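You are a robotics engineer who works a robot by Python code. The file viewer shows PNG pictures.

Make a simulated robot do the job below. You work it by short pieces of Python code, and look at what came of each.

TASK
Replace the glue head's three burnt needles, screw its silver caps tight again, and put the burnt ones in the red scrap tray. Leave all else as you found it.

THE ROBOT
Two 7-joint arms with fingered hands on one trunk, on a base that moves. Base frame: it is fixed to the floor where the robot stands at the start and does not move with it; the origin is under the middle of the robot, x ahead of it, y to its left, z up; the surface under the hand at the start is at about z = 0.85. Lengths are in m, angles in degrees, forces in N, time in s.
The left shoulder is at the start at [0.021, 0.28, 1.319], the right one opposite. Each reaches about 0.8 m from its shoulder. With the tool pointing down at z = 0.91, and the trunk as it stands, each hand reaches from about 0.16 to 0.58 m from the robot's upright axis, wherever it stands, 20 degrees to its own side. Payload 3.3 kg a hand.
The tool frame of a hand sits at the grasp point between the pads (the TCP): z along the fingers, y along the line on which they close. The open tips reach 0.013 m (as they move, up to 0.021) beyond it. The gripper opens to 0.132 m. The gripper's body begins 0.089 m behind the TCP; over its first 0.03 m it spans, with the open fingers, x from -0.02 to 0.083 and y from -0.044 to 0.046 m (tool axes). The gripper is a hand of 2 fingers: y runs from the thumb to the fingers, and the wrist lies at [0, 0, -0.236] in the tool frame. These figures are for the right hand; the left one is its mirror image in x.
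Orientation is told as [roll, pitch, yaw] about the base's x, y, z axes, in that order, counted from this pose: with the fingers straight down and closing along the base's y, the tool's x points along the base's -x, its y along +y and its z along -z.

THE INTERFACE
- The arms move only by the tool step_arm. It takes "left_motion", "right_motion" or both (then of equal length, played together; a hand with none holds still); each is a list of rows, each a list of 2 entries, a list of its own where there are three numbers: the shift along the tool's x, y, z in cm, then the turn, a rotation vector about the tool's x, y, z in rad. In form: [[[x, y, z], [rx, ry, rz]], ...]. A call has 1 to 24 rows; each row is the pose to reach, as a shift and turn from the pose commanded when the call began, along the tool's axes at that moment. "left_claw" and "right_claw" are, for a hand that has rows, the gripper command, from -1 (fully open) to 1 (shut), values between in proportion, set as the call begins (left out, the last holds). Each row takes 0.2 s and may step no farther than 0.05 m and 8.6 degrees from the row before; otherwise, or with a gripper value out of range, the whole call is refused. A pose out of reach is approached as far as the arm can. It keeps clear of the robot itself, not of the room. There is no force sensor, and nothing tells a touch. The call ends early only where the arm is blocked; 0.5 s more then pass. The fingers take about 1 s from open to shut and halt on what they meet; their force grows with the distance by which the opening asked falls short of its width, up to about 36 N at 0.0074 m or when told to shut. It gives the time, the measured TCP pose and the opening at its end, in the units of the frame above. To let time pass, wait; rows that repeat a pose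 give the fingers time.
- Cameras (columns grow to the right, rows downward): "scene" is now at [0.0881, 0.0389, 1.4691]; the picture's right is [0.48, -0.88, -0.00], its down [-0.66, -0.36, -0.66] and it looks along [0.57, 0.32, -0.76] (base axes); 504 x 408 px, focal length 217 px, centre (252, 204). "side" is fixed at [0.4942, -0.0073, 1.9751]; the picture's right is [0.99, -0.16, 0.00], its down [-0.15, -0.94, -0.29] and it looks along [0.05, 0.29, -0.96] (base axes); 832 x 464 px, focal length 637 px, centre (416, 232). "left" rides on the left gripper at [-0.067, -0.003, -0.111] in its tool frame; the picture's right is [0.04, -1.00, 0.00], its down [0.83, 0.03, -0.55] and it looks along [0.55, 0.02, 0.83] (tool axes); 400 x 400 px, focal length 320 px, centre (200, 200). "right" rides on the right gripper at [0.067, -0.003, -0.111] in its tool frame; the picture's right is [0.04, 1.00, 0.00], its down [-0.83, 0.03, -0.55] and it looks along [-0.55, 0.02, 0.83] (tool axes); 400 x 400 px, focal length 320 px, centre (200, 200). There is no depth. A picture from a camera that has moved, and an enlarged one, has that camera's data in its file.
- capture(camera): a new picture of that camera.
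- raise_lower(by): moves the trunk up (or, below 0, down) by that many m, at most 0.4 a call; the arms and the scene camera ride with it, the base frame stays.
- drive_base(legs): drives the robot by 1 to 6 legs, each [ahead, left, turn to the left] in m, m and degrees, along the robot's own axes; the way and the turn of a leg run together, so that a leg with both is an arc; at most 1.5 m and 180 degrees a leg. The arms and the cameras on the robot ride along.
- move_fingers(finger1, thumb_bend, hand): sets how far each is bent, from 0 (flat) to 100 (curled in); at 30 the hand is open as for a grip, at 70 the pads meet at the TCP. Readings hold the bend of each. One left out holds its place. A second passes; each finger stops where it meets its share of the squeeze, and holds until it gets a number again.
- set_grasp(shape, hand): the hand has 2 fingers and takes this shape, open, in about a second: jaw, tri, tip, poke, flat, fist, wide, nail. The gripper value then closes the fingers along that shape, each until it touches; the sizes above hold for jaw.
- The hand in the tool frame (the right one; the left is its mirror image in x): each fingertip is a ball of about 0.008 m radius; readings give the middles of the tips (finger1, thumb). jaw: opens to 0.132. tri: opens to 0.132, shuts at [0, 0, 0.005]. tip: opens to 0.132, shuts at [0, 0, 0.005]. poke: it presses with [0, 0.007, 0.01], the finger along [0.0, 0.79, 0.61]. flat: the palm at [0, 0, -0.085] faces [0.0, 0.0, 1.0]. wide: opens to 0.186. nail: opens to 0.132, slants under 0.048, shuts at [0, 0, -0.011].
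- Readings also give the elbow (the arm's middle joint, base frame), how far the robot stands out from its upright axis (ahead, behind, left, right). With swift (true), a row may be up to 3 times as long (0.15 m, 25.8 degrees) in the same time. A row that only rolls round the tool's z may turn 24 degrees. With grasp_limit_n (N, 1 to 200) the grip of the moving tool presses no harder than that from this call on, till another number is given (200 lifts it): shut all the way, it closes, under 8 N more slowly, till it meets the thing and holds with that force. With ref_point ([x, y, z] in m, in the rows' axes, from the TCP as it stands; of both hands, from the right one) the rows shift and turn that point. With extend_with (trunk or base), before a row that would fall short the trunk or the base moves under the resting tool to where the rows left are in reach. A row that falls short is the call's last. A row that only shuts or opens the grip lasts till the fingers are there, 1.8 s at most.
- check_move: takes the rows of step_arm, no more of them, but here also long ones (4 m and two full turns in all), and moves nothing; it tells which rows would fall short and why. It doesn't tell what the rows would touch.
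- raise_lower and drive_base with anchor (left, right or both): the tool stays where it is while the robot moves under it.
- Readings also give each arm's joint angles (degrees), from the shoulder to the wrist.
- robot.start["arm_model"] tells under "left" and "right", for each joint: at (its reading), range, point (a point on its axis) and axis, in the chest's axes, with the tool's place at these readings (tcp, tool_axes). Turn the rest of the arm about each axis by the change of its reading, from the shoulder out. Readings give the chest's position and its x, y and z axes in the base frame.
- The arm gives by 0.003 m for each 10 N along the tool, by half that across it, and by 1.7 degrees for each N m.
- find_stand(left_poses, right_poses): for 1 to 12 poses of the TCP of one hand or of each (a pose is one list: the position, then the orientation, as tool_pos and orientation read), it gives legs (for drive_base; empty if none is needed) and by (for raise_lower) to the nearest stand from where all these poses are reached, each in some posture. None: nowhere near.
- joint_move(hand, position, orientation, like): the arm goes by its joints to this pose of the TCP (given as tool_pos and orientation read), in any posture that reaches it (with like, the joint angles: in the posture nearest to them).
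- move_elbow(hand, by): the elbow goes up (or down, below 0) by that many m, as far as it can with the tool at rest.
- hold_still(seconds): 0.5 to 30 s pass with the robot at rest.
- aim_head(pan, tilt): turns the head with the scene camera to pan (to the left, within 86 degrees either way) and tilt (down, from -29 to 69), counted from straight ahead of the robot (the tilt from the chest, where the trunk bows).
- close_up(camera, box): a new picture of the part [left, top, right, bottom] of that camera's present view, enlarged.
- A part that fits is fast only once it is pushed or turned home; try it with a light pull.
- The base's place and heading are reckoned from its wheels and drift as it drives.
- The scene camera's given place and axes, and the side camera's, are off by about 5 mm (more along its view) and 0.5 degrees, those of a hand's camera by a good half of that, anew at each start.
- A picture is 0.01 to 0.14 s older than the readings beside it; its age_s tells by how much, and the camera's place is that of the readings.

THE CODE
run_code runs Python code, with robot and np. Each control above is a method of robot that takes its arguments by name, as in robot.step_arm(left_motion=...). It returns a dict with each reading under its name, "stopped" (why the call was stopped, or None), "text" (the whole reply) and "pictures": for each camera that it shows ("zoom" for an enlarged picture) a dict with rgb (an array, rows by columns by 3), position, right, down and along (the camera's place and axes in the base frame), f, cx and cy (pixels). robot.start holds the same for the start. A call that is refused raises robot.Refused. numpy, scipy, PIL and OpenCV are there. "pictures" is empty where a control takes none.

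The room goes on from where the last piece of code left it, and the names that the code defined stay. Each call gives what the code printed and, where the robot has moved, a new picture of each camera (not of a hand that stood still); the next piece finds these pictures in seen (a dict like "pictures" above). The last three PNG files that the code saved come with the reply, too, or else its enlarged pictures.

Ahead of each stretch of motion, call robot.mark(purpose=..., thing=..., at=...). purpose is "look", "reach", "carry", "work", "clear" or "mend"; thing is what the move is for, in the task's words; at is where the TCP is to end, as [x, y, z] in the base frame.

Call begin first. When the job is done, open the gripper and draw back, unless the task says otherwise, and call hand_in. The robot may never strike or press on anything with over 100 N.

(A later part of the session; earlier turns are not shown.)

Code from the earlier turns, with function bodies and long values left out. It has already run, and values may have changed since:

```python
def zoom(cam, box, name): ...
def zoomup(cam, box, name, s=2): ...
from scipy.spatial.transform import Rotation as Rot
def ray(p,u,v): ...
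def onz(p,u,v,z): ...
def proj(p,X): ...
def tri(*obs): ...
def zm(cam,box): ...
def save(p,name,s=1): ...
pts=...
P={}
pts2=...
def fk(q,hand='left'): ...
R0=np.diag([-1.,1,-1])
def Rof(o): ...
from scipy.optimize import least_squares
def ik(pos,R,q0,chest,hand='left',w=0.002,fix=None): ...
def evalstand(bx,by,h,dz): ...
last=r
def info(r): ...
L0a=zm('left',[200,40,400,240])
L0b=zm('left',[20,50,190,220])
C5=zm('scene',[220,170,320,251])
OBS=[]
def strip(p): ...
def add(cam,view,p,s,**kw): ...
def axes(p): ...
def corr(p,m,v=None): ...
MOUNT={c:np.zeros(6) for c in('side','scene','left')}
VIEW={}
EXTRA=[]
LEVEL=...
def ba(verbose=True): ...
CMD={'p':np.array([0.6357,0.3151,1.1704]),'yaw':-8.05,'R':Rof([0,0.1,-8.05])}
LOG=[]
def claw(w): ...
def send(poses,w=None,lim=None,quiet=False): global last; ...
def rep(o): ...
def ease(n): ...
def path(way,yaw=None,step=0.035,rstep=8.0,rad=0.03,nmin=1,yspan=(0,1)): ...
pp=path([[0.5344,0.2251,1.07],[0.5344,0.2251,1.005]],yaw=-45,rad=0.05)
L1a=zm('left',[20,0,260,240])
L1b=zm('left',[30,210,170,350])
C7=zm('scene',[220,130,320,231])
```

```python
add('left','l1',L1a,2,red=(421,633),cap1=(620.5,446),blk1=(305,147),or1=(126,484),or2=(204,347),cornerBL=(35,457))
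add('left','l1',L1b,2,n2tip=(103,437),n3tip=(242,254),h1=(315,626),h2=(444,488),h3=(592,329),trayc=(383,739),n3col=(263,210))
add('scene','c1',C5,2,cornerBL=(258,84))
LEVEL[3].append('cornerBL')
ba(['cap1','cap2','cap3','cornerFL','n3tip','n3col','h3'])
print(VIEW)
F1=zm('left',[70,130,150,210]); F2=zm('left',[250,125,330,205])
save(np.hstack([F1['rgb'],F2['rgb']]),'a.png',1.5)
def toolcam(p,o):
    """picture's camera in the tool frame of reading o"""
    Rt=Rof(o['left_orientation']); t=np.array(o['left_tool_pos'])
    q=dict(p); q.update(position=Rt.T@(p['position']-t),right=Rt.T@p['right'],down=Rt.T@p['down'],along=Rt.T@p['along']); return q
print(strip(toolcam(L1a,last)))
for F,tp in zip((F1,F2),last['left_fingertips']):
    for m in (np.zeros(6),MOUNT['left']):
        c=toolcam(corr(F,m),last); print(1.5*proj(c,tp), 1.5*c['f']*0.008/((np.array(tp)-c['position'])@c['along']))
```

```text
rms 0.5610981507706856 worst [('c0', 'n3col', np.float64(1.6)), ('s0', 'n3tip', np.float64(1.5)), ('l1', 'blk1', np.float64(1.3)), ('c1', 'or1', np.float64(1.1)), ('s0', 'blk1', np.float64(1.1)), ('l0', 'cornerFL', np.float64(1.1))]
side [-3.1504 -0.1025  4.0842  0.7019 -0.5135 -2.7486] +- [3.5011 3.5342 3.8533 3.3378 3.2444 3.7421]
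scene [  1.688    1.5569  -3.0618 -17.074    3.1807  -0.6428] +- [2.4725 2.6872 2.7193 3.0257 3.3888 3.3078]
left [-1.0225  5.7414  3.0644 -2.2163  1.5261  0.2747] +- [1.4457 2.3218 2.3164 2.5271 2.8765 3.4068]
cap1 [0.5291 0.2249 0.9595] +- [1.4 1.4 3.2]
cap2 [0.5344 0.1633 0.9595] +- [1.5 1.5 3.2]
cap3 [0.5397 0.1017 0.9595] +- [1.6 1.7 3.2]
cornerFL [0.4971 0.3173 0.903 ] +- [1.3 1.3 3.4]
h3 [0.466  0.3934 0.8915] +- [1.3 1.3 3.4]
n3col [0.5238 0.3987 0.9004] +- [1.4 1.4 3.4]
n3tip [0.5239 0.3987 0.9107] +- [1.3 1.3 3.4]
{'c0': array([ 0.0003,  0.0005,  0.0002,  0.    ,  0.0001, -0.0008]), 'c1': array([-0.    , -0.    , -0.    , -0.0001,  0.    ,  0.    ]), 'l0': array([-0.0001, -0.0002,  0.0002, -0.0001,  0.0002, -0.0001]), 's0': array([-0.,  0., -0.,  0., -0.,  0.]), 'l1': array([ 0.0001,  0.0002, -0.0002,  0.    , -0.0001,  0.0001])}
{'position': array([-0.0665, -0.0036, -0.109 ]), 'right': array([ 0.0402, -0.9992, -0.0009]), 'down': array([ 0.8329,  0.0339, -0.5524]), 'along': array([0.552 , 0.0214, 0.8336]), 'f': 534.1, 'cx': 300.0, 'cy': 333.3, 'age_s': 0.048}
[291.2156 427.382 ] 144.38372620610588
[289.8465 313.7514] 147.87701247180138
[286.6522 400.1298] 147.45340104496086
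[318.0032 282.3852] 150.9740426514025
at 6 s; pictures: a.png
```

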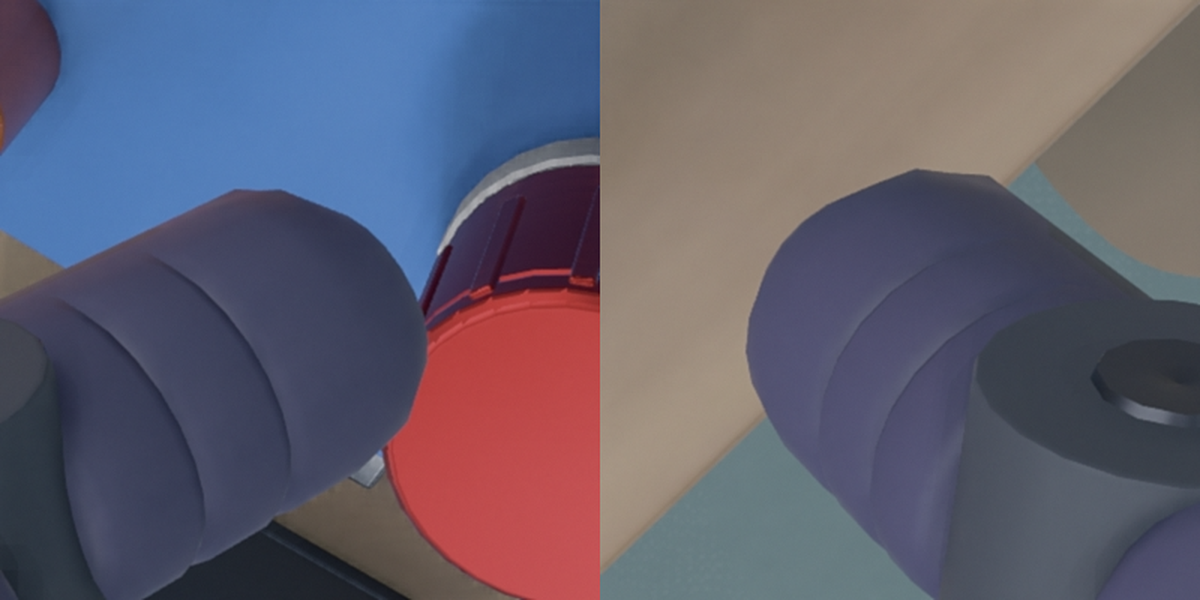

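```python
NOM={'position':np.array([-0.067,-0.003,-0.111]),'right':np.array([0.0402,-0.9992,-0.0009]),'down':np.array([0.8329,0.0339,-0.5524]),'along':np.array([0.552,0.0214,0.8336])}
def incam(p,m=None):
    q=dict(p); q.update(NOM); return corr(q,MOUNT['left'] if m is None else m)
EXTRA.append(lambda D,M: np.concatenate([(1.5*proj(incam(F1,M[2]),[0,0.0369,0.005])-[281,345])/[10,25],(1.5*proj(incam(F2,M[2]),[0,-0.037,0.005])-[296,335])/[10,25]]))
ba(['cap1','cap2','cap3','cornerFL','n3tip','n3col','h3'])
Lf=zm('left',[0,0,400,400]); save(Lf,'a.png',2.5)
def onx(p,u,v,x):
    o,d=ray(p,u,v); return o+d*(x-o[0])/d[0]
c=incam(Lf)
for x in(-0.009,-0.011,-0.013): print(onx(c,53,181,x),onx(c,327,176,x))
```

```text
rms 0.5677140554382726 worst [('c0', 'n3col', np.float64(1.6)), ('s0', 'n3tip', np.float64(1.5)), ('l1', 'blk1', np.float64(1.3)), ('c1', 'or1', np.float64(1.1)), ('l0', 'cornerFL', np.float64(1.1)), ('s0', 'blk1', np.float64(1.1))]
side [-2.2517  1.1474  2.8858 -0.2748 -0.7469 -1.2841] +- [3.3963 3.4157 3.1391 3.2519 3.2267 3.3763]
scene [  2.4831   3.5193  -3.3441 -17.5859   4.3757   0.4954] +- [2.3425 2.27   2.0613 3.0128 3.3072 3.0555]
left [ 0.0924  2.9841  3.9123 -3.3069  1.9036  1.8236] +- [0.5312 0.9408 1.1502 2.353  2.5495 3.1827]
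cap1 [0.5293 0.2231 0.9567] +- [0.8 0.7 1.6]
cap2 [0.5346 0.1612 0.9567] +- [0.9 0.8 1.6]
cap3 [0.5399 0.0994 0.9567] +- [1.  0.9 1.6]
cornerFL [0.4974 0.3157 0.9   ] +- [0.8 0.8 1.7]
h3 [0.4662 0.392  0.8886] +- [0.9 1.  1.8]
n3col [0.5242 0.3973 0.8975] +- [0.9 1.  1.7]
n3tip [0.5243 0.3973 0.9078] +- [0.9 0.9 1.7]
[-0.009   0.0492 -0.0145] [-0.009  -0.0427 -0.0179]
[-0.011   0.0473 -0.018 ] [-0.011  -0.0412 -0.0214]
[-0.013   0.0453 -0.0216] [-0.013  -0.0397 -0.0248]
at 6 s; pictures: a.png
```

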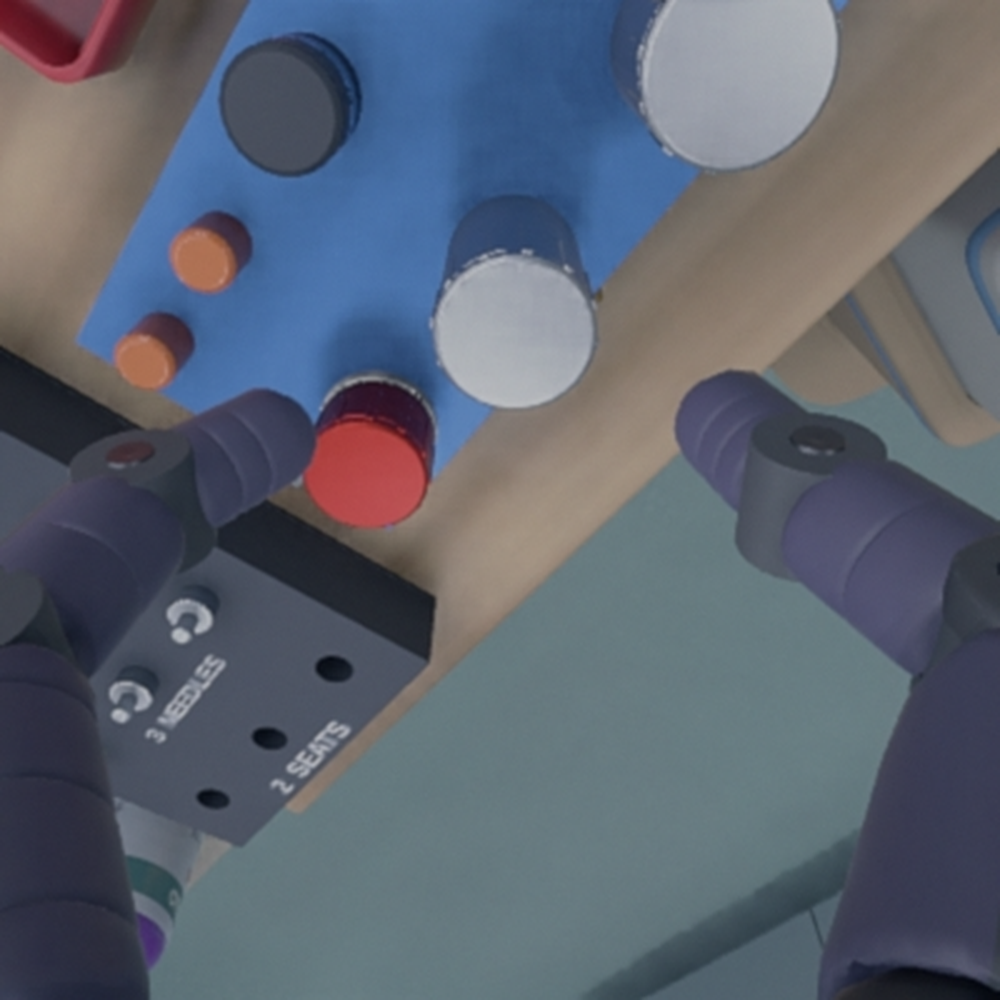

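```python
RN=axes(NOM); U,_,Vt=np.linalg.svd(RN); RN=U@Vt
def camtcp(p):
    U,_,Vt=np.linalg.svd(axes(p)); Rt=(U@Vt)@RN.T
    return np.array(p['position'])-Rt@NOM['position'], Rot.from_matrix(Rt@R0).as_euler('xyz',degrees=True)
print(camtcp(Lf),CMD['p'])
def rep2():
    p=robot.capture(camera='left')['pictures']['left']; t,e=camtcp(p)
    print('  cam-derived err mm',np.round((t-CMD['p'])*1000,1),'ori',np.round(e,2)); return t
o=send(path([[0.5296,0.2232,0.985],[0.5296,0.2232,0.9535]],yaw=-65,step=0.02,rad=0.015),w=0.048)
rep2()
L2a=zm('left',[100,80,300,280]); save(L2a,'a.png',2)
L2f=zm('left',[0,0,400,400]); save(L2f,'b.png',2.5)
C8=zm('scene',[225,160,309,228]); save(C8,'c.png',2)
print(2*proj(corr(L2a,MOUNT['left']),P['cap1']))
```

```text
(array([0.5327, 0.2247, 1.0045]), array([  0.1988,   0.1009, -44.9007])) [0.5344 0.2251 1.005 ]
t 7.5 cmd [0.5296 0.2232 0.9535] -65.0 | err mm [-0.7  1.   1.3] ori [-0.1, 0.1, -64.9] w 0.0468 tips [[-0.0004, 0.0325, 0.0053], [-0.0005, -0.0318, 0.0049]] q [106.4, 36.8, -129.7, 115.1, -57.8, -0.3, -163.3]
  cam-derived err mm [-0.7  1.5  0.8] ori [ -0.04   0.16 -64.9 ]
[394.5171 387.4826]
at 8 s; pictures: scene, left, side, a.png, b.png, c.png
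```

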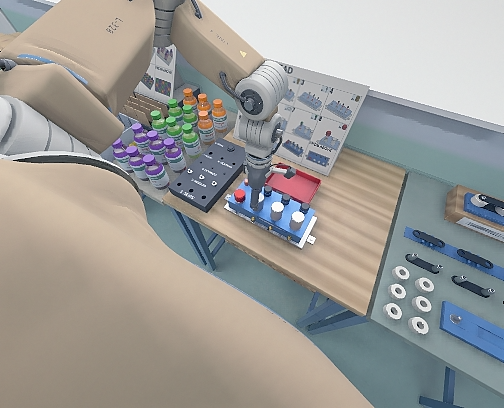

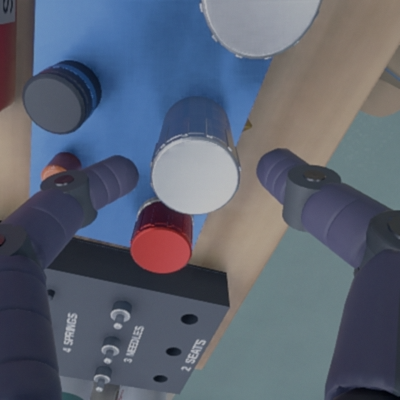

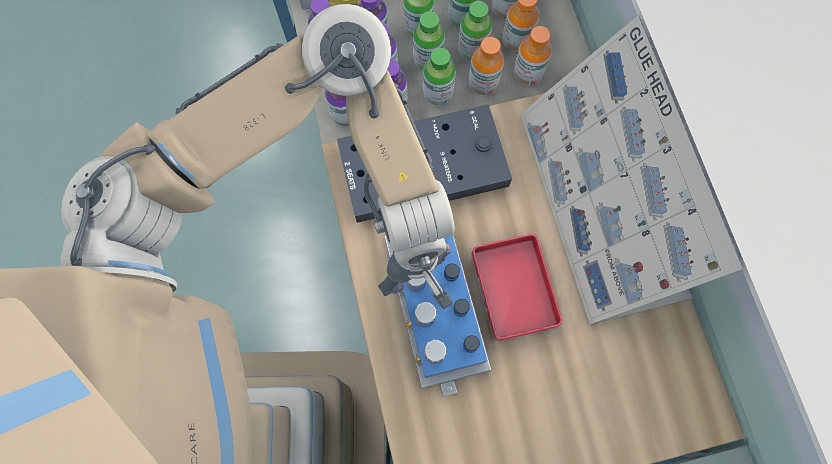

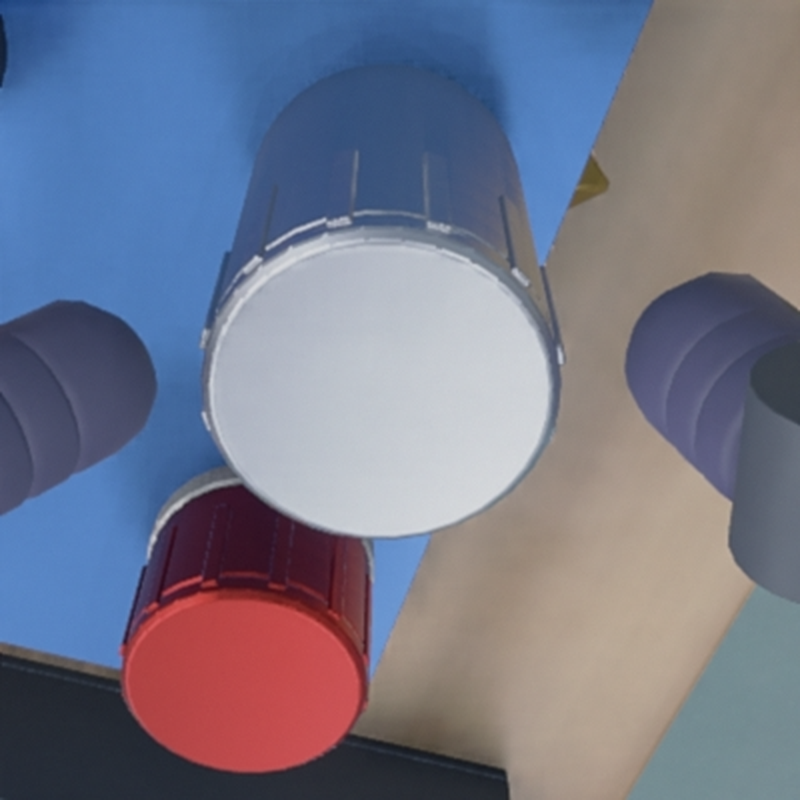

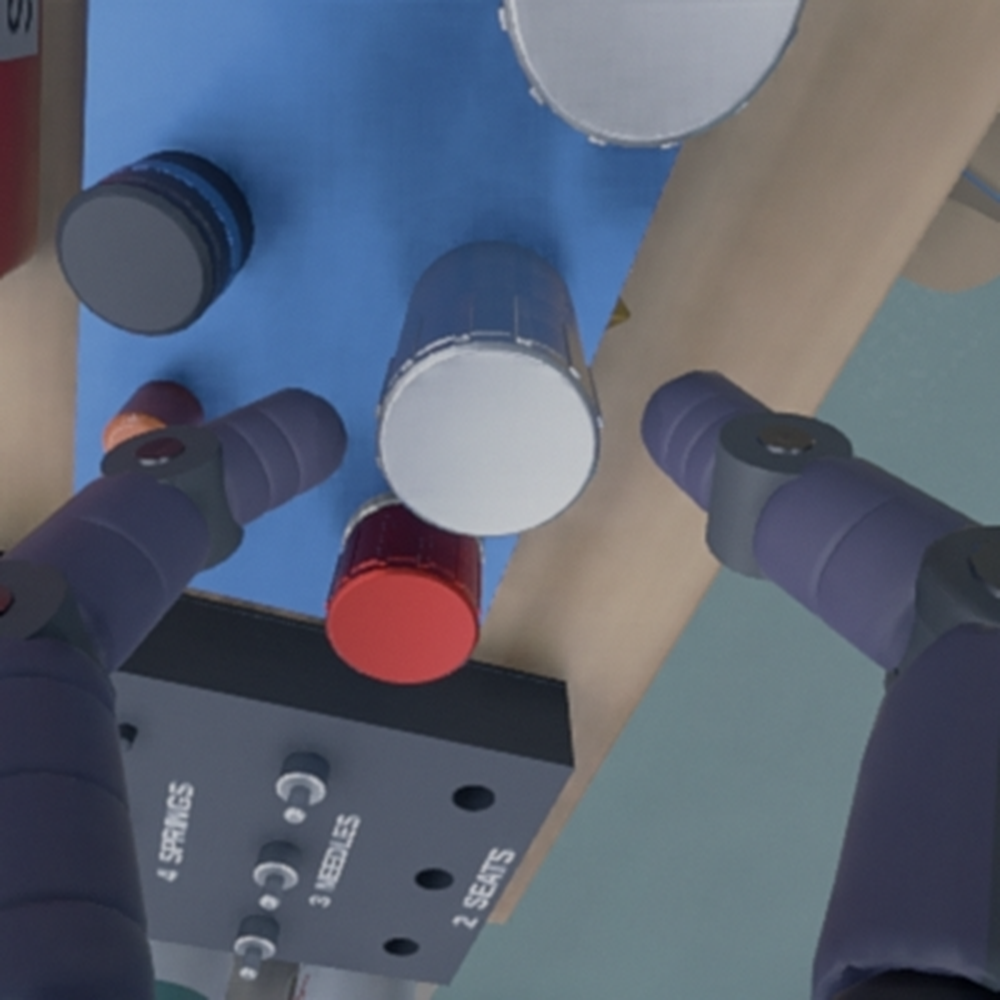

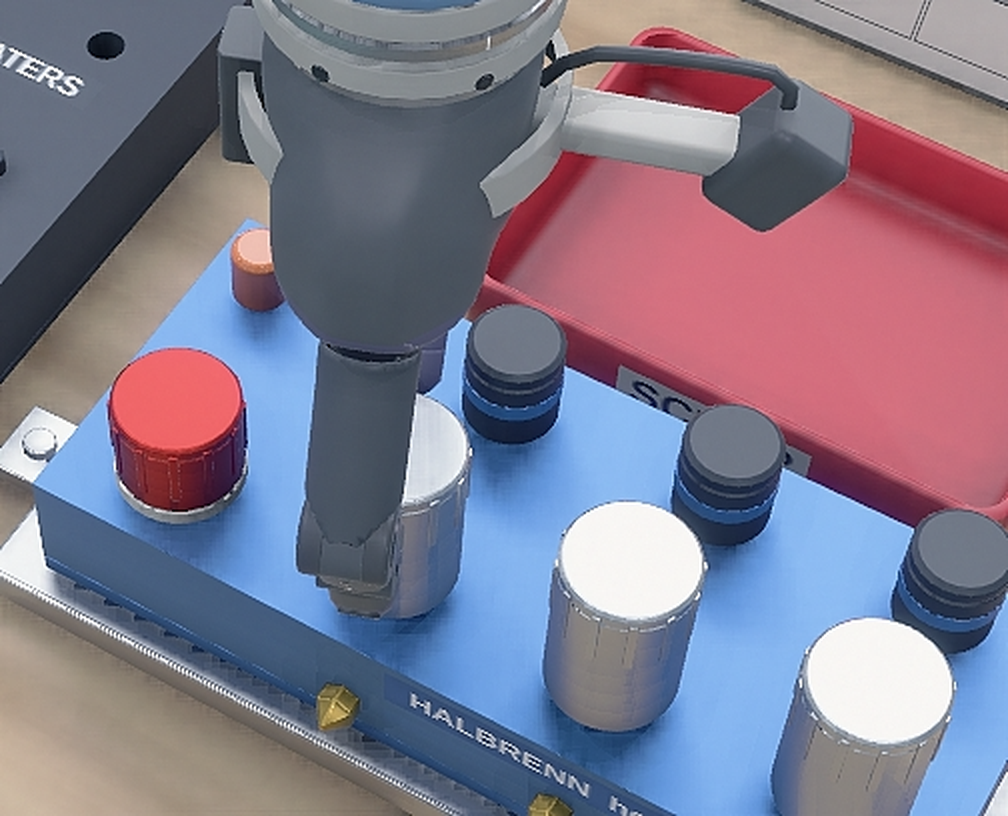

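```python
RAD={'cap':0.0155,'red':0.015,'blk':0.0115,'or':0.006,'heat':0.005,'h':0.007}
def radof(n):
    for k in ('cap','red','blk','heat','or','h'):
        if n.startswith(k): return RAD[k]
    if n.endswith('col'): return 0.0075
    return RAD.get(n,0)
TH=np.linspace(0,2*np.pi,72,endpoint=False)
def projN(p,X):
    q=np.array(X)-p['position']; w=q@p['along']
    return np.stack([p['cx']+p['f']*(q@p['right'])/w, p['cy']+p['f']*(q@p['down'])/w],-1)
def circ(c,r): return np.array(c)+r*np.stack([np.cos(TH),np.sin(TH),0*TH],1)
def debias(cam,p,n,u,v):
    r_=radof(n)
    if r_==0 or n not in P: return u,v
    c=corr(p,MOUNT[cam]); e=projN(c,circ(P[n],r_)); d=proj(c,P[n])-(e.min(0)+e.max(0))/2
    return u+d[0],v+d[1]
OBS[:]=[(c,vw,p,n)+debias(c,p,n,u,v) for c,vw,p,n,u,v in OBS]
def add(cam,view,p,s,**kw):
    for k,(u,v) in kw.items(): OBS.append((cam,view,strip(p),k)+debias(cam,p,k,u/s,v/s))
add('left','l2',L2a,2,cap1=(382,388.5),red=(244.5,685))
add('left','l2',L2f,2.5,blk1=(132.5,262),h3=(474,798),h2=(434,879),h1=(401,946),n3tip=(294,815),n2tip=(269,902),n1tip=(247,973))
ba(['cap1','cap2','cap3','cornerFL','n3tip','n3col','h3'])
print({k:np.round(v*1000,1) for k,v in VIEW.items()})
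def inhand(p,u,v,z):
    """point seen at u,v that lies at tool depth z, in tool axes"""
    return onz(incam(p),u,v,z)
c=incam(L2a)
for z in(-0.004,-0.003,-0.002,-0.001):
    a=inhand(L2a,211/2,389/2,z);b=inhand(L2a,553/2,389/2,z);t=inhand(L2a,382/2,243/2,z);d=inhand(L2a,382/2,534/2,z)
    print(z,(t[0]+d[0])/2,(a[1]+b[1])/2,a[1]-b[1],d[0]-t[0])
```

```text
rms 0.602245957395686 worst [('s0', 'n3tip', np.float64(1.6)), ('c0', 'n3col', np.float64(1.5)), ('l2', 'red', np.float64(1.5)), ('l0', 'red', np.float64(1.3)), ('c1', 'or1', np.float64(1.2)), ('l2', 'blk1', np.float64(1.2))]
side [-1.743  -1.0818  5.1479 -2.0973 -0.6973 -2.0967] +- [3.2693 3.3051 2.9527 3.1379 3.1257 3.3357]
scene [  2.5523   1.7948  -1.9615 -18.3167   4.9766  -0.0069] +- [2.2825 2.1229 1.9753 2.9038 3.2731 3.0061]
left [ 0.128   2.677   3.7224 -4.2095  2.5333  0.336 ] +- [0.5141 0.8827 1.1053 2.076  2.3912 3.1001]
cap1 [0.53   0.2232 0.9584] +- [0.6 0.7 1.4]
cap2 [0.5353 0.1615 0.9584] +- [0.7 0.7 1.4]
cap3 [0.5406 0.1    0.9584] +- [0.8 0.8 1.4]
cornerFL [0.498  0.3153 0.9017] +- [0.7 0.8 1.5]
h3 [0.467  0.3912 0.8903] +- [0.8 0.9 1.6]
n3col [0.5247 0.3965 0.899 ] +- [0.8 0.9 1.6]
n3tip [0.5249 0.3966 0.9093] +- [0.7 0.8 1.5]
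{'c0': array([ 0.5,  0.6,  0.2,  0. ,  0. , -0.6]), 'c1': array([-0. , -0. , -0. , -0.1,  0.1, -0. ]), 'l0': array([-0.2, -0.3,  0.3, -0.4,  0.5, -0.2]), 's0': array([-0.,  0., -0., -0.,  0.,  0.]), 'l1': array([ 0.8,  0.4,  0.1,  0.3, -0.5, -0.1]), 'l2': array([-0.4, -0. , -0.4, -0.2,  0.1,  0.3])}
-0.004 -0.0015842109209885484 0.0007432596696039006 0.03226047627533176 0.03166974284424603
-0.003 -0.0010041325760777424 0.000778377217857667 0.0325666227340036 0.03197028334265855
-0.002 -0.0004240542311669433 0.0008134947661114344 0.03287276919267543 0.032270823841071085
-0.001 0.0001560241137438488 0.0008486123143652009 0.03317891565134727 0.03257136433948358
at 8 s; pictures: none, as the robot has not moved
```

```python
send([(CMD['p']+[0.0011,-0.0009,0.0],-65)]); rep2()
def grip(w,lim=None,n=1):
    global last
    kw={} if lim is None else {'grasp_limit_n':lim}
    o=robot.step_arm(left_motion=[[[0,0,0],[0,0,0]]]*n,left_claw=claw(w),**kw); last=o; rep(o)
    LOG.append((CMD['p'].copy(),CMD['yaw'],{k:v for k,v in o.items() if k!='pictures'}))
    if o['stopped']: print(o['text'])
    return o
robot.mark(purpose="work", thing="unscrew the first silver cap", at=[0.5307,0.2223,0.956])
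grip(0); rep2()
L3a=zm('left',[100,80,300,280]); save(L3a,'a.png',2)
L3f=zm('left',[0,0,400,400])
```

```text
t 8.0 cmd [0.5307 0.2223 0.9535] -65 | err mm [0.4 0.5 3. ] ori [-0.2, 0.1, -64.8] w 0.047 tips [[-0.0004, 0.0325, 0.0053], [-0.0005, -0.0318, 0.0049]] q [106.5, 36.6, -129.6, 114.7, -57.8, 0.0, -163.3]
  cam-derived err mm [-0.4 -0.1  1.5] ori [ -0.04  -0.01 -64.77]
t 9.5 cmd [0.5307 0.2223 0.9535] -65 | err mm [-2.5  1.4  1.2] ori [-0.2, 0.1, -64.7] w 0.0291 tips [[0.0001, 0.0214, 0.0038], [0.0005, -0.0211, 0.0039]] q [106.3, 36.6, -129.6, 114.8, -57.8, -0.2, -163.1]
  cam-derived err mm [-2.1  1.7 -0. ] ori [ -0.1    0.17 -64.66]
at 10 s; pictures: scene, left, side, a.png
```

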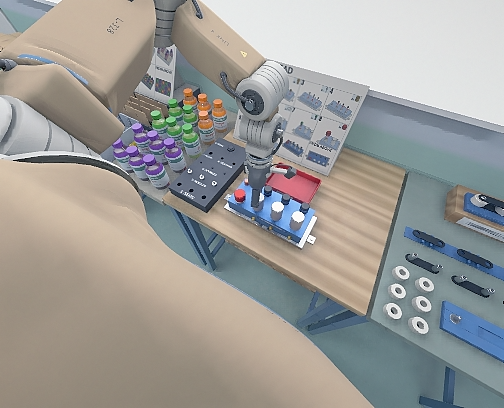

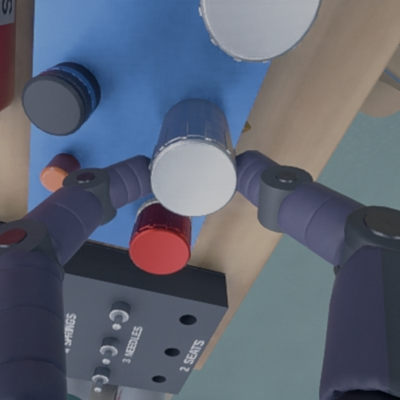

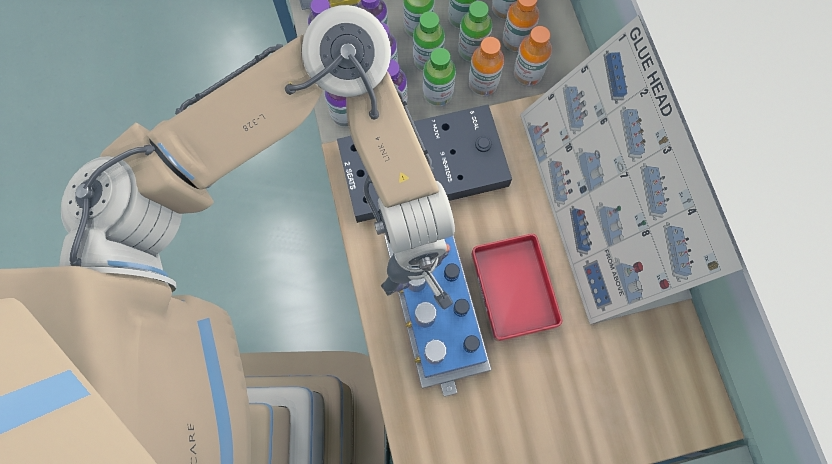

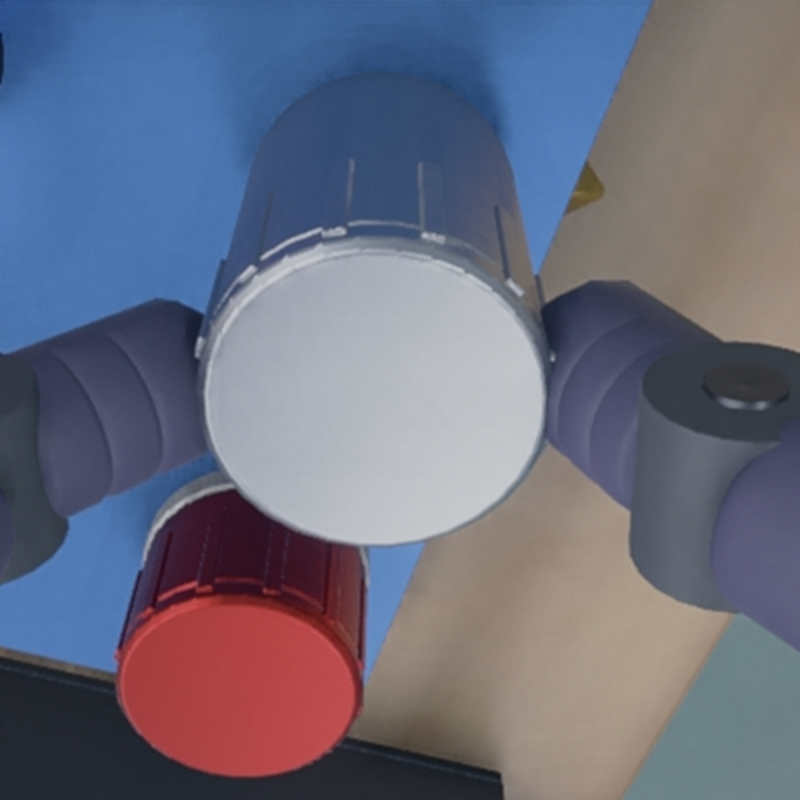

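```python
def twist(yaw,dz=0,rstep=20,dxy=(0,0)):
    return send(path([CMD['p']+[dxy[0],dxy[1],dz]],yaw=yaw,rstep=rstep))
twist(45,dz=0.0007,dxy=(-0.0006,0.0005)); rep2()
L4a=zm('left',[100,80,300,280]); save(L4a,'a.png',2)
L4f=zm('left',[0,0,400,400]); save(L4f,'b.png',2.5)
C9=zm('scene',[225,160,309,228]); save(C9,'c.png',2)
```

```text
t 11.6 cmd [0.5301 0.2228 0.9542] 45.0 | err mm [ 0.9 -1.7  1.2] ori [-0.2, 0.1, 45.3] w 0.0286 tips [[0.0001, 0.0214, 0.0038], [-0.001, -0.0199, 0.0045]] q [98.0, 40.7, -116.0, 113.9, -68.2, -3.3, -55.3]
  cam-derived err mm [-0.3 -1.9  0.5] ori [-0.17  0.04 45.48]
at 12 s; pictures: scene, left, side, a.png, b.png, c.png
```

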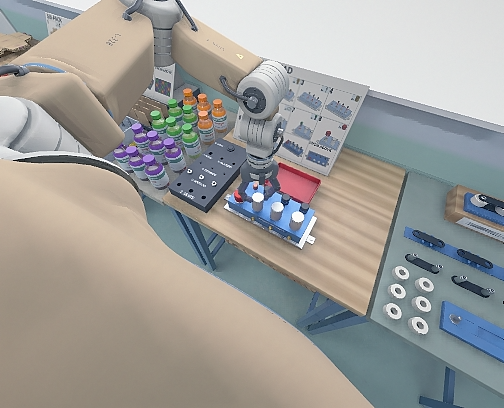

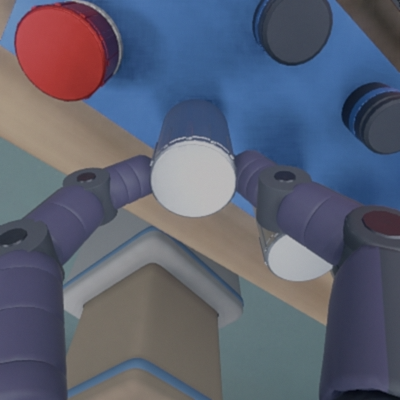

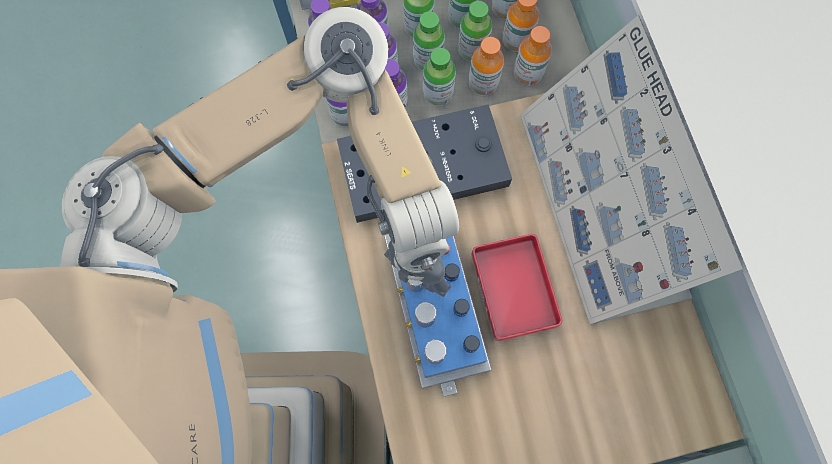

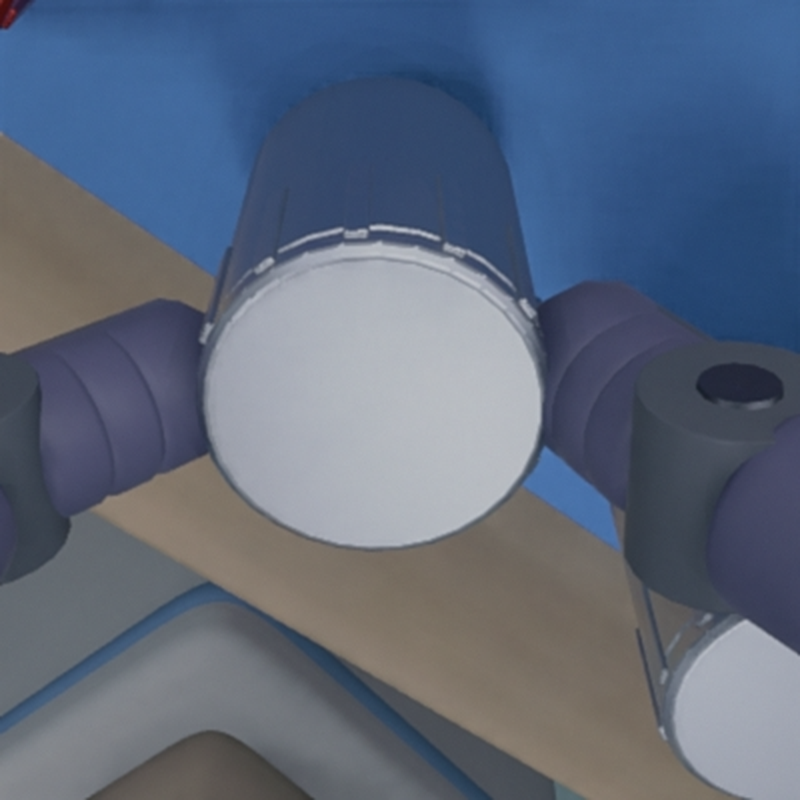

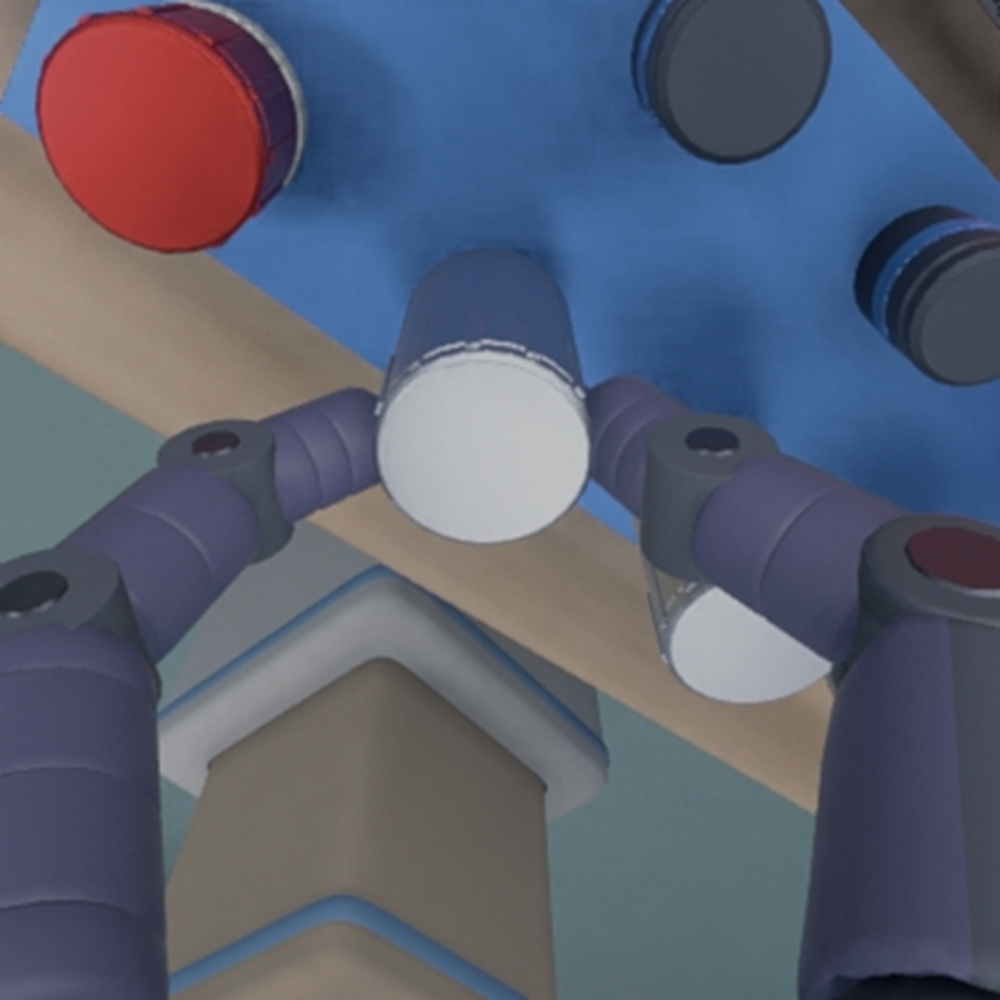

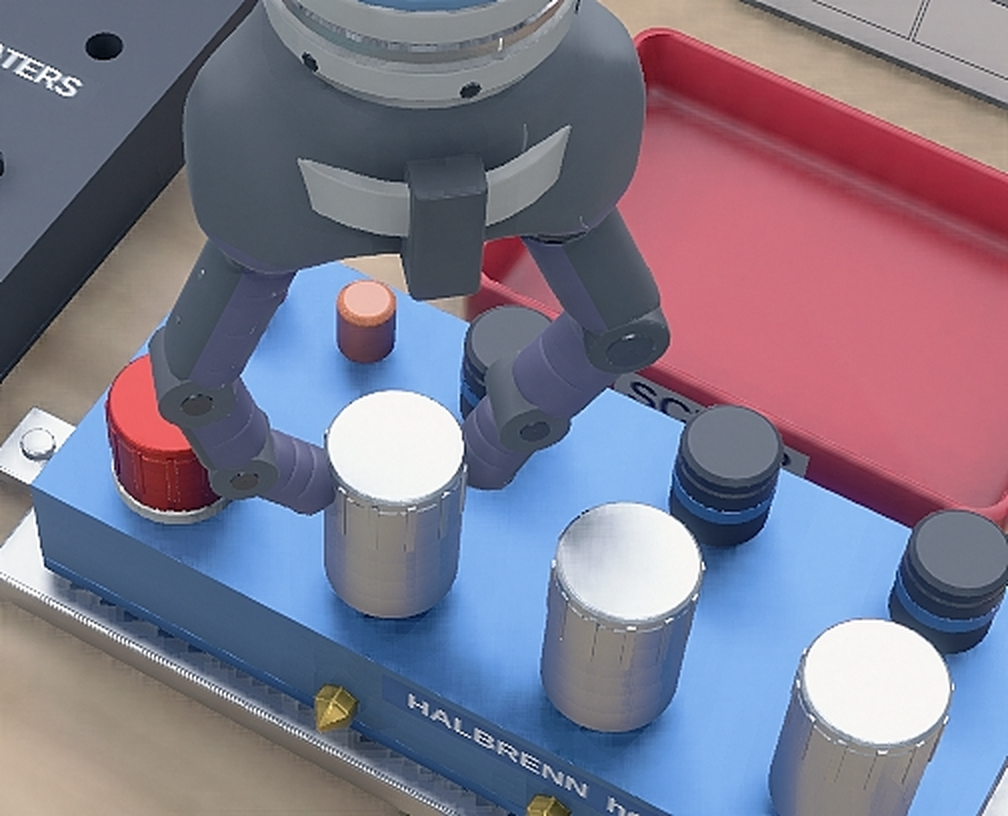

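```python
add('left','l3',L3a,2,cap1=(376,398),red=(240,690))
P['cap1b']=P['cap1']+[0,0,0.001]
add('left','l4',L4a,2,cap1b=(374,401.5))
add('left','l4',L4f,2.5,red=(151,132),blk1=(745,62))
OBS.pop()  # blk1 is cut by the picture's edge
EXTRA.append(lambda D,M:(D['cap1b'][:2]-D['cap1'][:2])/0.0002)
ba(['cap1','cap1b','cap2','cap3','cornerFL','n3tip','n3col','h3'])
print({k:np.round(v*1000,1) for k,v in VIEW.items()})
def about(C,e,yaw):
    """TCP xy so that the held point e (tool x,y) lies at C"""
    return np.array(C[:2])-(Rof([0,0,yaw])@[e[0],e[1],0])[:2]
def screw(C,e,yaw,dz,rstep=20,**kw):
    pp=path([CMD['p']+[0,0,dz]],yaw=yaw,rstep=rstep)
    return send([(np.append(about(C,e,y),p[2]),y) for p,y in pp],**kw)
screw((0.5302,0.2229),(-0.0012,0.001),160,0.0007); rep2()
L5a=zm('left',[100,80,300,280]); save(L5a,'a.png',2)
L5f=zm('left',[0,0,400,400]); save(L5f,'b.png',2.5)
C10=zm('scene',[225,160,309,228]); save(C10,'c.png',2)
```

```text
rms 0.5983071762463209 worst [('s0', 'n3tip', np.float64(1.6)), ('l0', 'red', np.float64(1.6)), ('c0', 'n3col', np.float64(1.5)), ('c1', 'or1', np.float64(1.2)), ('l2', 'blk1', np.float64(1.2)), ('s0', 'blk1', np.float64(1.2))]
side [-1.6889 -0.865   5.0059 -1.9677 -0.6187 -1.8389] +- [3.1828 3.2962 2.7741 3.1121 3.0745 3.2269]
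scene [  2.6286   1.8758  -2.032  -18.1005   5.105    0.2795] +- [2.1835 2.0539 1.8959 2.8676 3.2469 2.9201]
left [ 0.2959  2.5423  3.539  -4.1948  2.1925  0.4451] +- [0.3981 0.739  0.9937 1.8812 2.1128 3.0055]
cap1 [0.5301 0.2231 0.9585] +- [0.3 0.4 1.3]
cap1b [0.53   0.2231 0.9609] +- [0.3 0.4 1.4]
cap2 [0.5354 0.1614 0.9585] +- [0.4 0.4 1.3]
cap3 [0.5407 0.0999 0.9585] +- [0.6 0.5 1.3]
cornerFL [0.4982 0.3152 0.9018] +- [0.5 0.5 1.5]
h3 [0.4671 0.3911 0.8905] +- [0.6 0.7 1.5]
n3col [0.5248 0.3964 0.8992] +- [0.6 0.7 1.5]
n3tip [0.525  0.3965 0.9094] +- [0.6 0.7 1.4]
{'c0': array([ 0.5,  0.7,  0.2,  0. ,  0. , -0.6]), 'c1': array([-0. , -0. , -0. , -0.1,  0. , -0. ]), 'l0': array([-0.3, -0.4,  0.3, -0.4,  0.6, -0.2]), 's0': array([-0.,  0., -0., -0.,  0.,  0.]), 'l1': array([ 0.8,  0.5,  0.1,  0.4, -0.5, -0.1]), 'l2': array([-0.3,  0. , -0.4, -0.1,  0.1,  0.3]), 'l3': array([-0.2, -0.1, -0.1, -0.2,  0. , -0. ]), 'l4': array([ 0.1,  0. ,  0. ,  0. , -0. ,  0. ])}
t 13.6 cmd [0.5317 0.2234 0.9549] 160.0 | err mm [ 0.8 -0.1  0.8] ori [0.1, 0.1, 160.2] w 0.0286 tips [[0.0001, 0.0214, 0.0038], [-0.001, -0.0199, 0.0045]] q [95.2, 41.8, -111.4, 113.5, -71.9, -4.0, 58.6]
  cam-derived err mm [-0.4 -1.9 -0.7] ori [  0.01   0.03 160.2 ]
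at 14 s; pictures: scene, left, side, a.png, b.png, c.png
```

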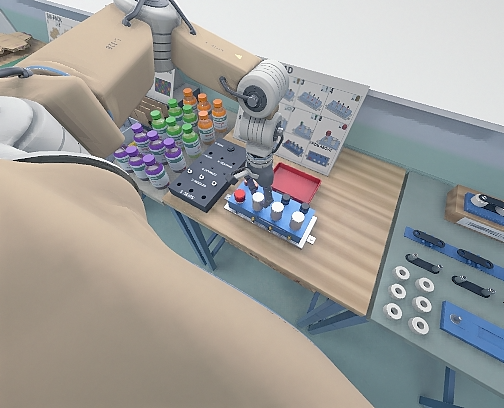

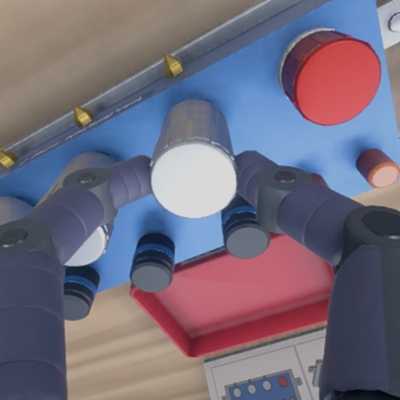

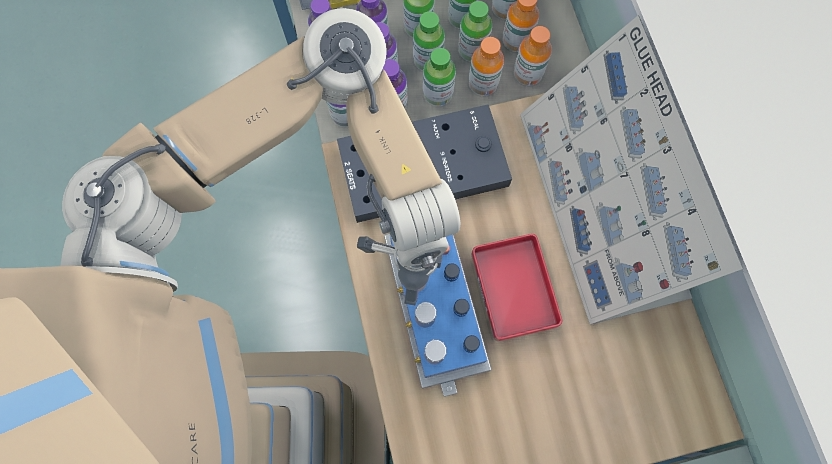

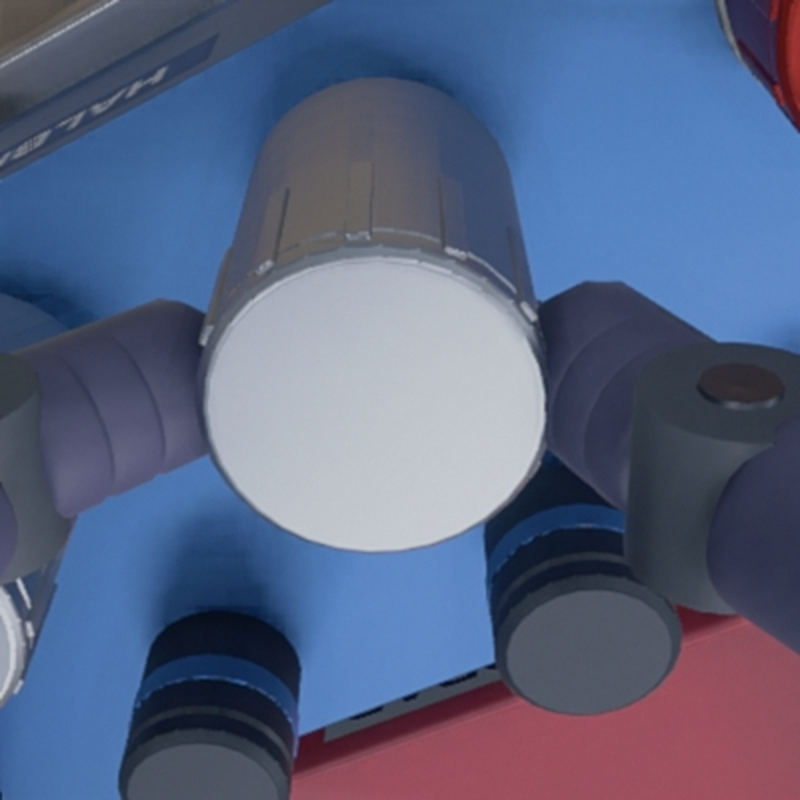

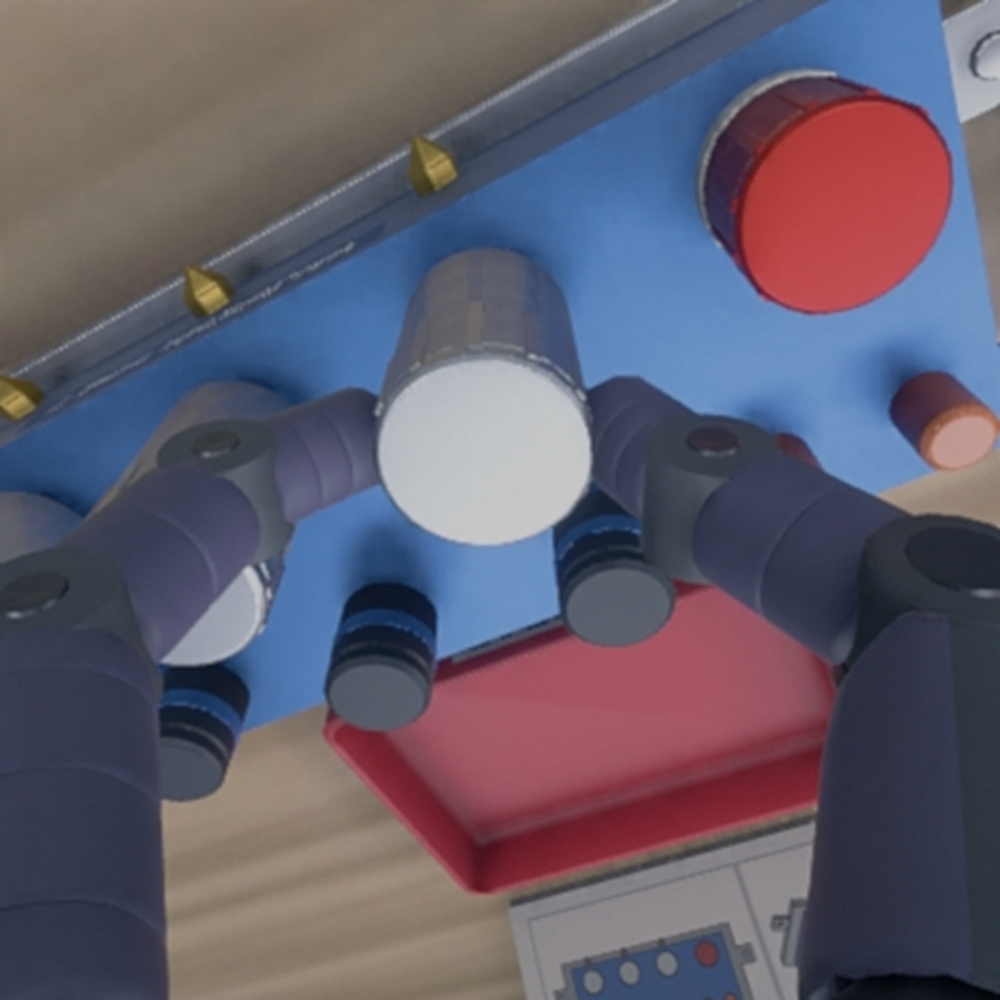

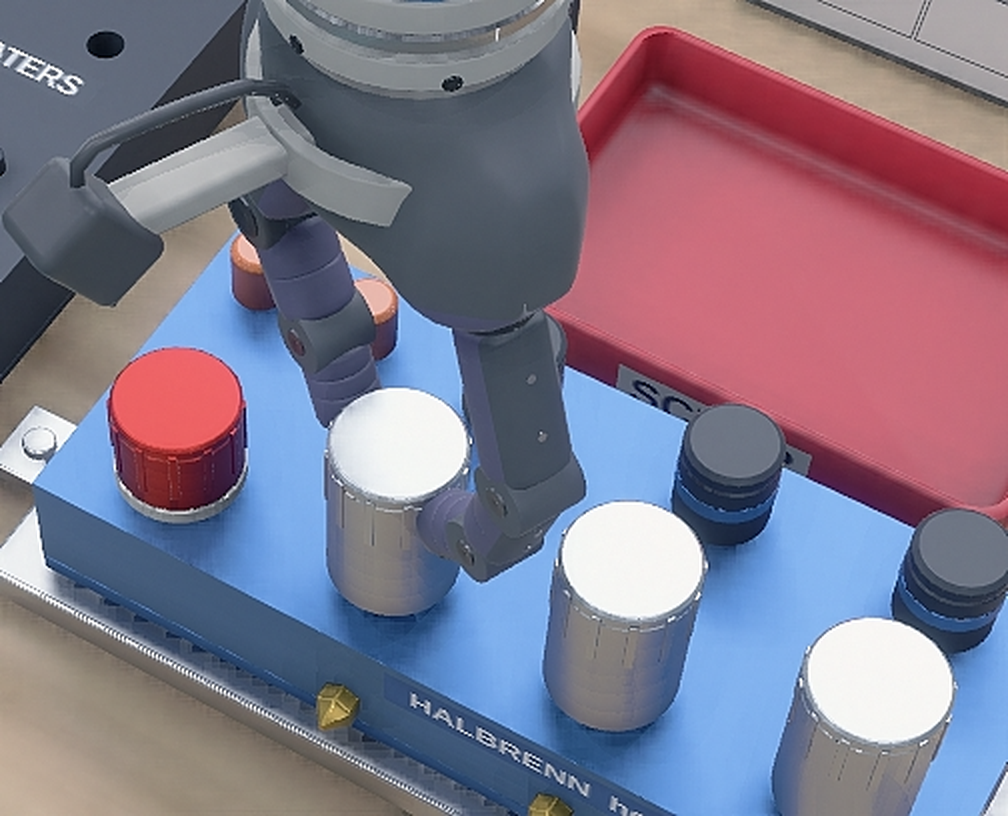

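```python
def totool(p,lp):
    """camera p (corrected) expressed in the tool frame at left picture lp"""
    t,e=camtcp(lp); Rt=Rof(e)
    q=dict(p); q.update(position=Rt.T@(p['position']-t),right=Rt.T@p['right'],down=Rt.T@p['down'],along=Rt.T@p['along']); return q
cs=totool(corr(C9,MOUNT['scene']),L4f); cl=incam(L4f)
for x in (0.009,0.0105,0.012):
    print(x,'f1 knuckle',onx(cs,243/2,480/2,x),onx(cl,214/2.5,442/2.5,-x),'thumb',onx(cs,534/2,430/2,x),onx(cl,712/2.5,440/2.5,-x))
    print('   2nd',onx(cs,197/2,404/2,x),onx(cl,33/2.5,592/2.5,-x))
P['cap1c']=P['cap1']+[0,0,0.002]
add('left','l5',L5a,2,cap1c=(376,404),blk1=(589,649))
add('left','l5',L5f,2.5,red=(845,207),blk2=(379,696),or1=(962,441))
EXTRA.append(lambda D,M:(D['cap1c'][:2]-D['cap1'][:2])/0.0003)
ba(['cap1','cap1b','cap1c','cap2','cap3','cornerFL','n3tip','n3col','h3'])
print({k:np.round(v*1000,1) for k,v in VIEW.items()})
```

```text
0.009 f1 knuckle [ 0.009   0.0393 -0.0142] [-0.009   0.0387 -0.0117] thumb [ 0.009  -0.0288 -0.0181] [-0.009  -0.0296 -0.0161]
   2nd [ 0.009   0.0486 -0.0457] [-0.009   0.0489 -0.0434]
0.0105 f1 knuckle [ 0.0105  0.0395 -0.0164] [-0.0105  0.0375 -0.0144] thumb [ 0.0105 -0.0284 -0.0203] [-0.0105 -0.0289 -0.0187]
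   2nd [ 0.0105  0.0487 -0.0478] [-0.0105  0.0474 -0.0453]
0.012 f1 knuckle [ 0.012   0.0396 -0.0186] [-0.012   0.0364 -0.0172] thumb [ 0.012  -0.0279 -0.0224] [-0.012  -0.0282 -0.0213]
   2nd [ 0.012   0.0489 -0.0498] [-0.012   0.046  -0.0471]
rms 0.5999470623936286 worst [('s0', 'n3tip', np.float64(1.6)), ('c0', 'n3col', np.float64(1.5)), ('l0', 'red', np.float64(1.4)), ('s0', 'blk1', np.float64(1.3)), ('l2', 'red', np.float64(1.3)), ('c1', 'or1', np.float64(1.1))]
side [-1.4611 -0.6363  4.3835 -2.3201 -0.8029 -1.3545] +- [3.1485 3.1839 2.7829 2.9929 3.034  3.2111]
scene [  2.8315   2.0103  -2.6484 -18.318    5.5578   0.601 ] +- [2.1371 2.0341 1.9251 2.8159 3.1565 2.9008]
left [ 0.776   2.2978  3.2186 -4.7139  2.3475  0.9451] +- [0.3708 0.7459 1.0438 1.8029 2.0633 2.9016]
cap1 [0.53   0.2223 0.9587] +- [0.2 0.3 1.4]
cap1b [0.5299 0.2224 0.9605] +- [0.3 0.3 1.5]
cap1c [0.5299 0.2222 0.9599] +- [0.4 0.3 1.5]
cap2 [0.5352 0.1607 0.9587] +- [0.4 0.4 1.4]
cap3 [0.5405 0.0991 0.9587] +- [0.5 0.5 1.4]
cornerFL [0.4981 0.3145 0.902 ] +- [0.4 0.5 1.5]
h3 [0.467  0.3904 0.8907] +- [0.6 0.6 1.5]
n3col [0.5248 0.3957 0.8994] +- [0.6 0.7 1.5]
n3tip [0.525  0.3958 0.9096] +- [0.6 0.6 1.5]
{'c0': array([ 0.6,  0.7,  0.3,  0. ,  0. , -0.5]), 'c1': array([-0. , -0. , -0. , -0.1,  0.1, -0. ]), 'l0': array([-0.4, -0.4,  0.3, -0.5,  0.7, -0.1]), 's0': array([-0.,  0., -0., -0.,  0.,  0.]), 'l1': array([ 0.9,  0.4,  0.2,  0.3, -0.6, -0.1]), 'l2': array([-0.1, -0.1, -0.5, -0.2, -0. ,  0.2]), 'l3': array([-0. , -0.2, -0.2, -0.2, -0.1, -0.1]), 'l4': array([-0.3, -0.3,  0.1, -0.1,  0.2,  0.1]), 'l5': array([ 0.1,  0.9,  0. ,  0.3, -0. ,  0.3])}
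at 14 s; pictures: none, as the robot has not moved
```

```python
screw((0.5301,0.2225),(-0.0008,0.001),265,0.001); rep2()
L6a=zm('left',[100,80,300,280]); save(L6a,'a.png',2)
L6f=zm('left',[0,0,400,400]); save(L6f,'b.png',2.5)
C11=zm('scene',[225,160,309,228]); save(C11,'c.png',2)
```

```text
t 15.3 cmd [0.5292 0.2234 0.9559] 265.0 | err mm [-0.3  1.3 -0.3] ori [-0.1, 0.0, -94.7] w 0.0286 tips [[0.0001, 0.0214, 0.0038], [-0.001, -0.0199, 0.0045]] q [95.4, 41.7, -111.4, 113.8, -72.0, -3.8, 164.0]
  cam-derived err mm [-0.7  0.3 -0.1] ori [ -0.04   0.08 -94.72]
at 15 s; pictures: scene, left, side, a.png, b.png, c.png
```

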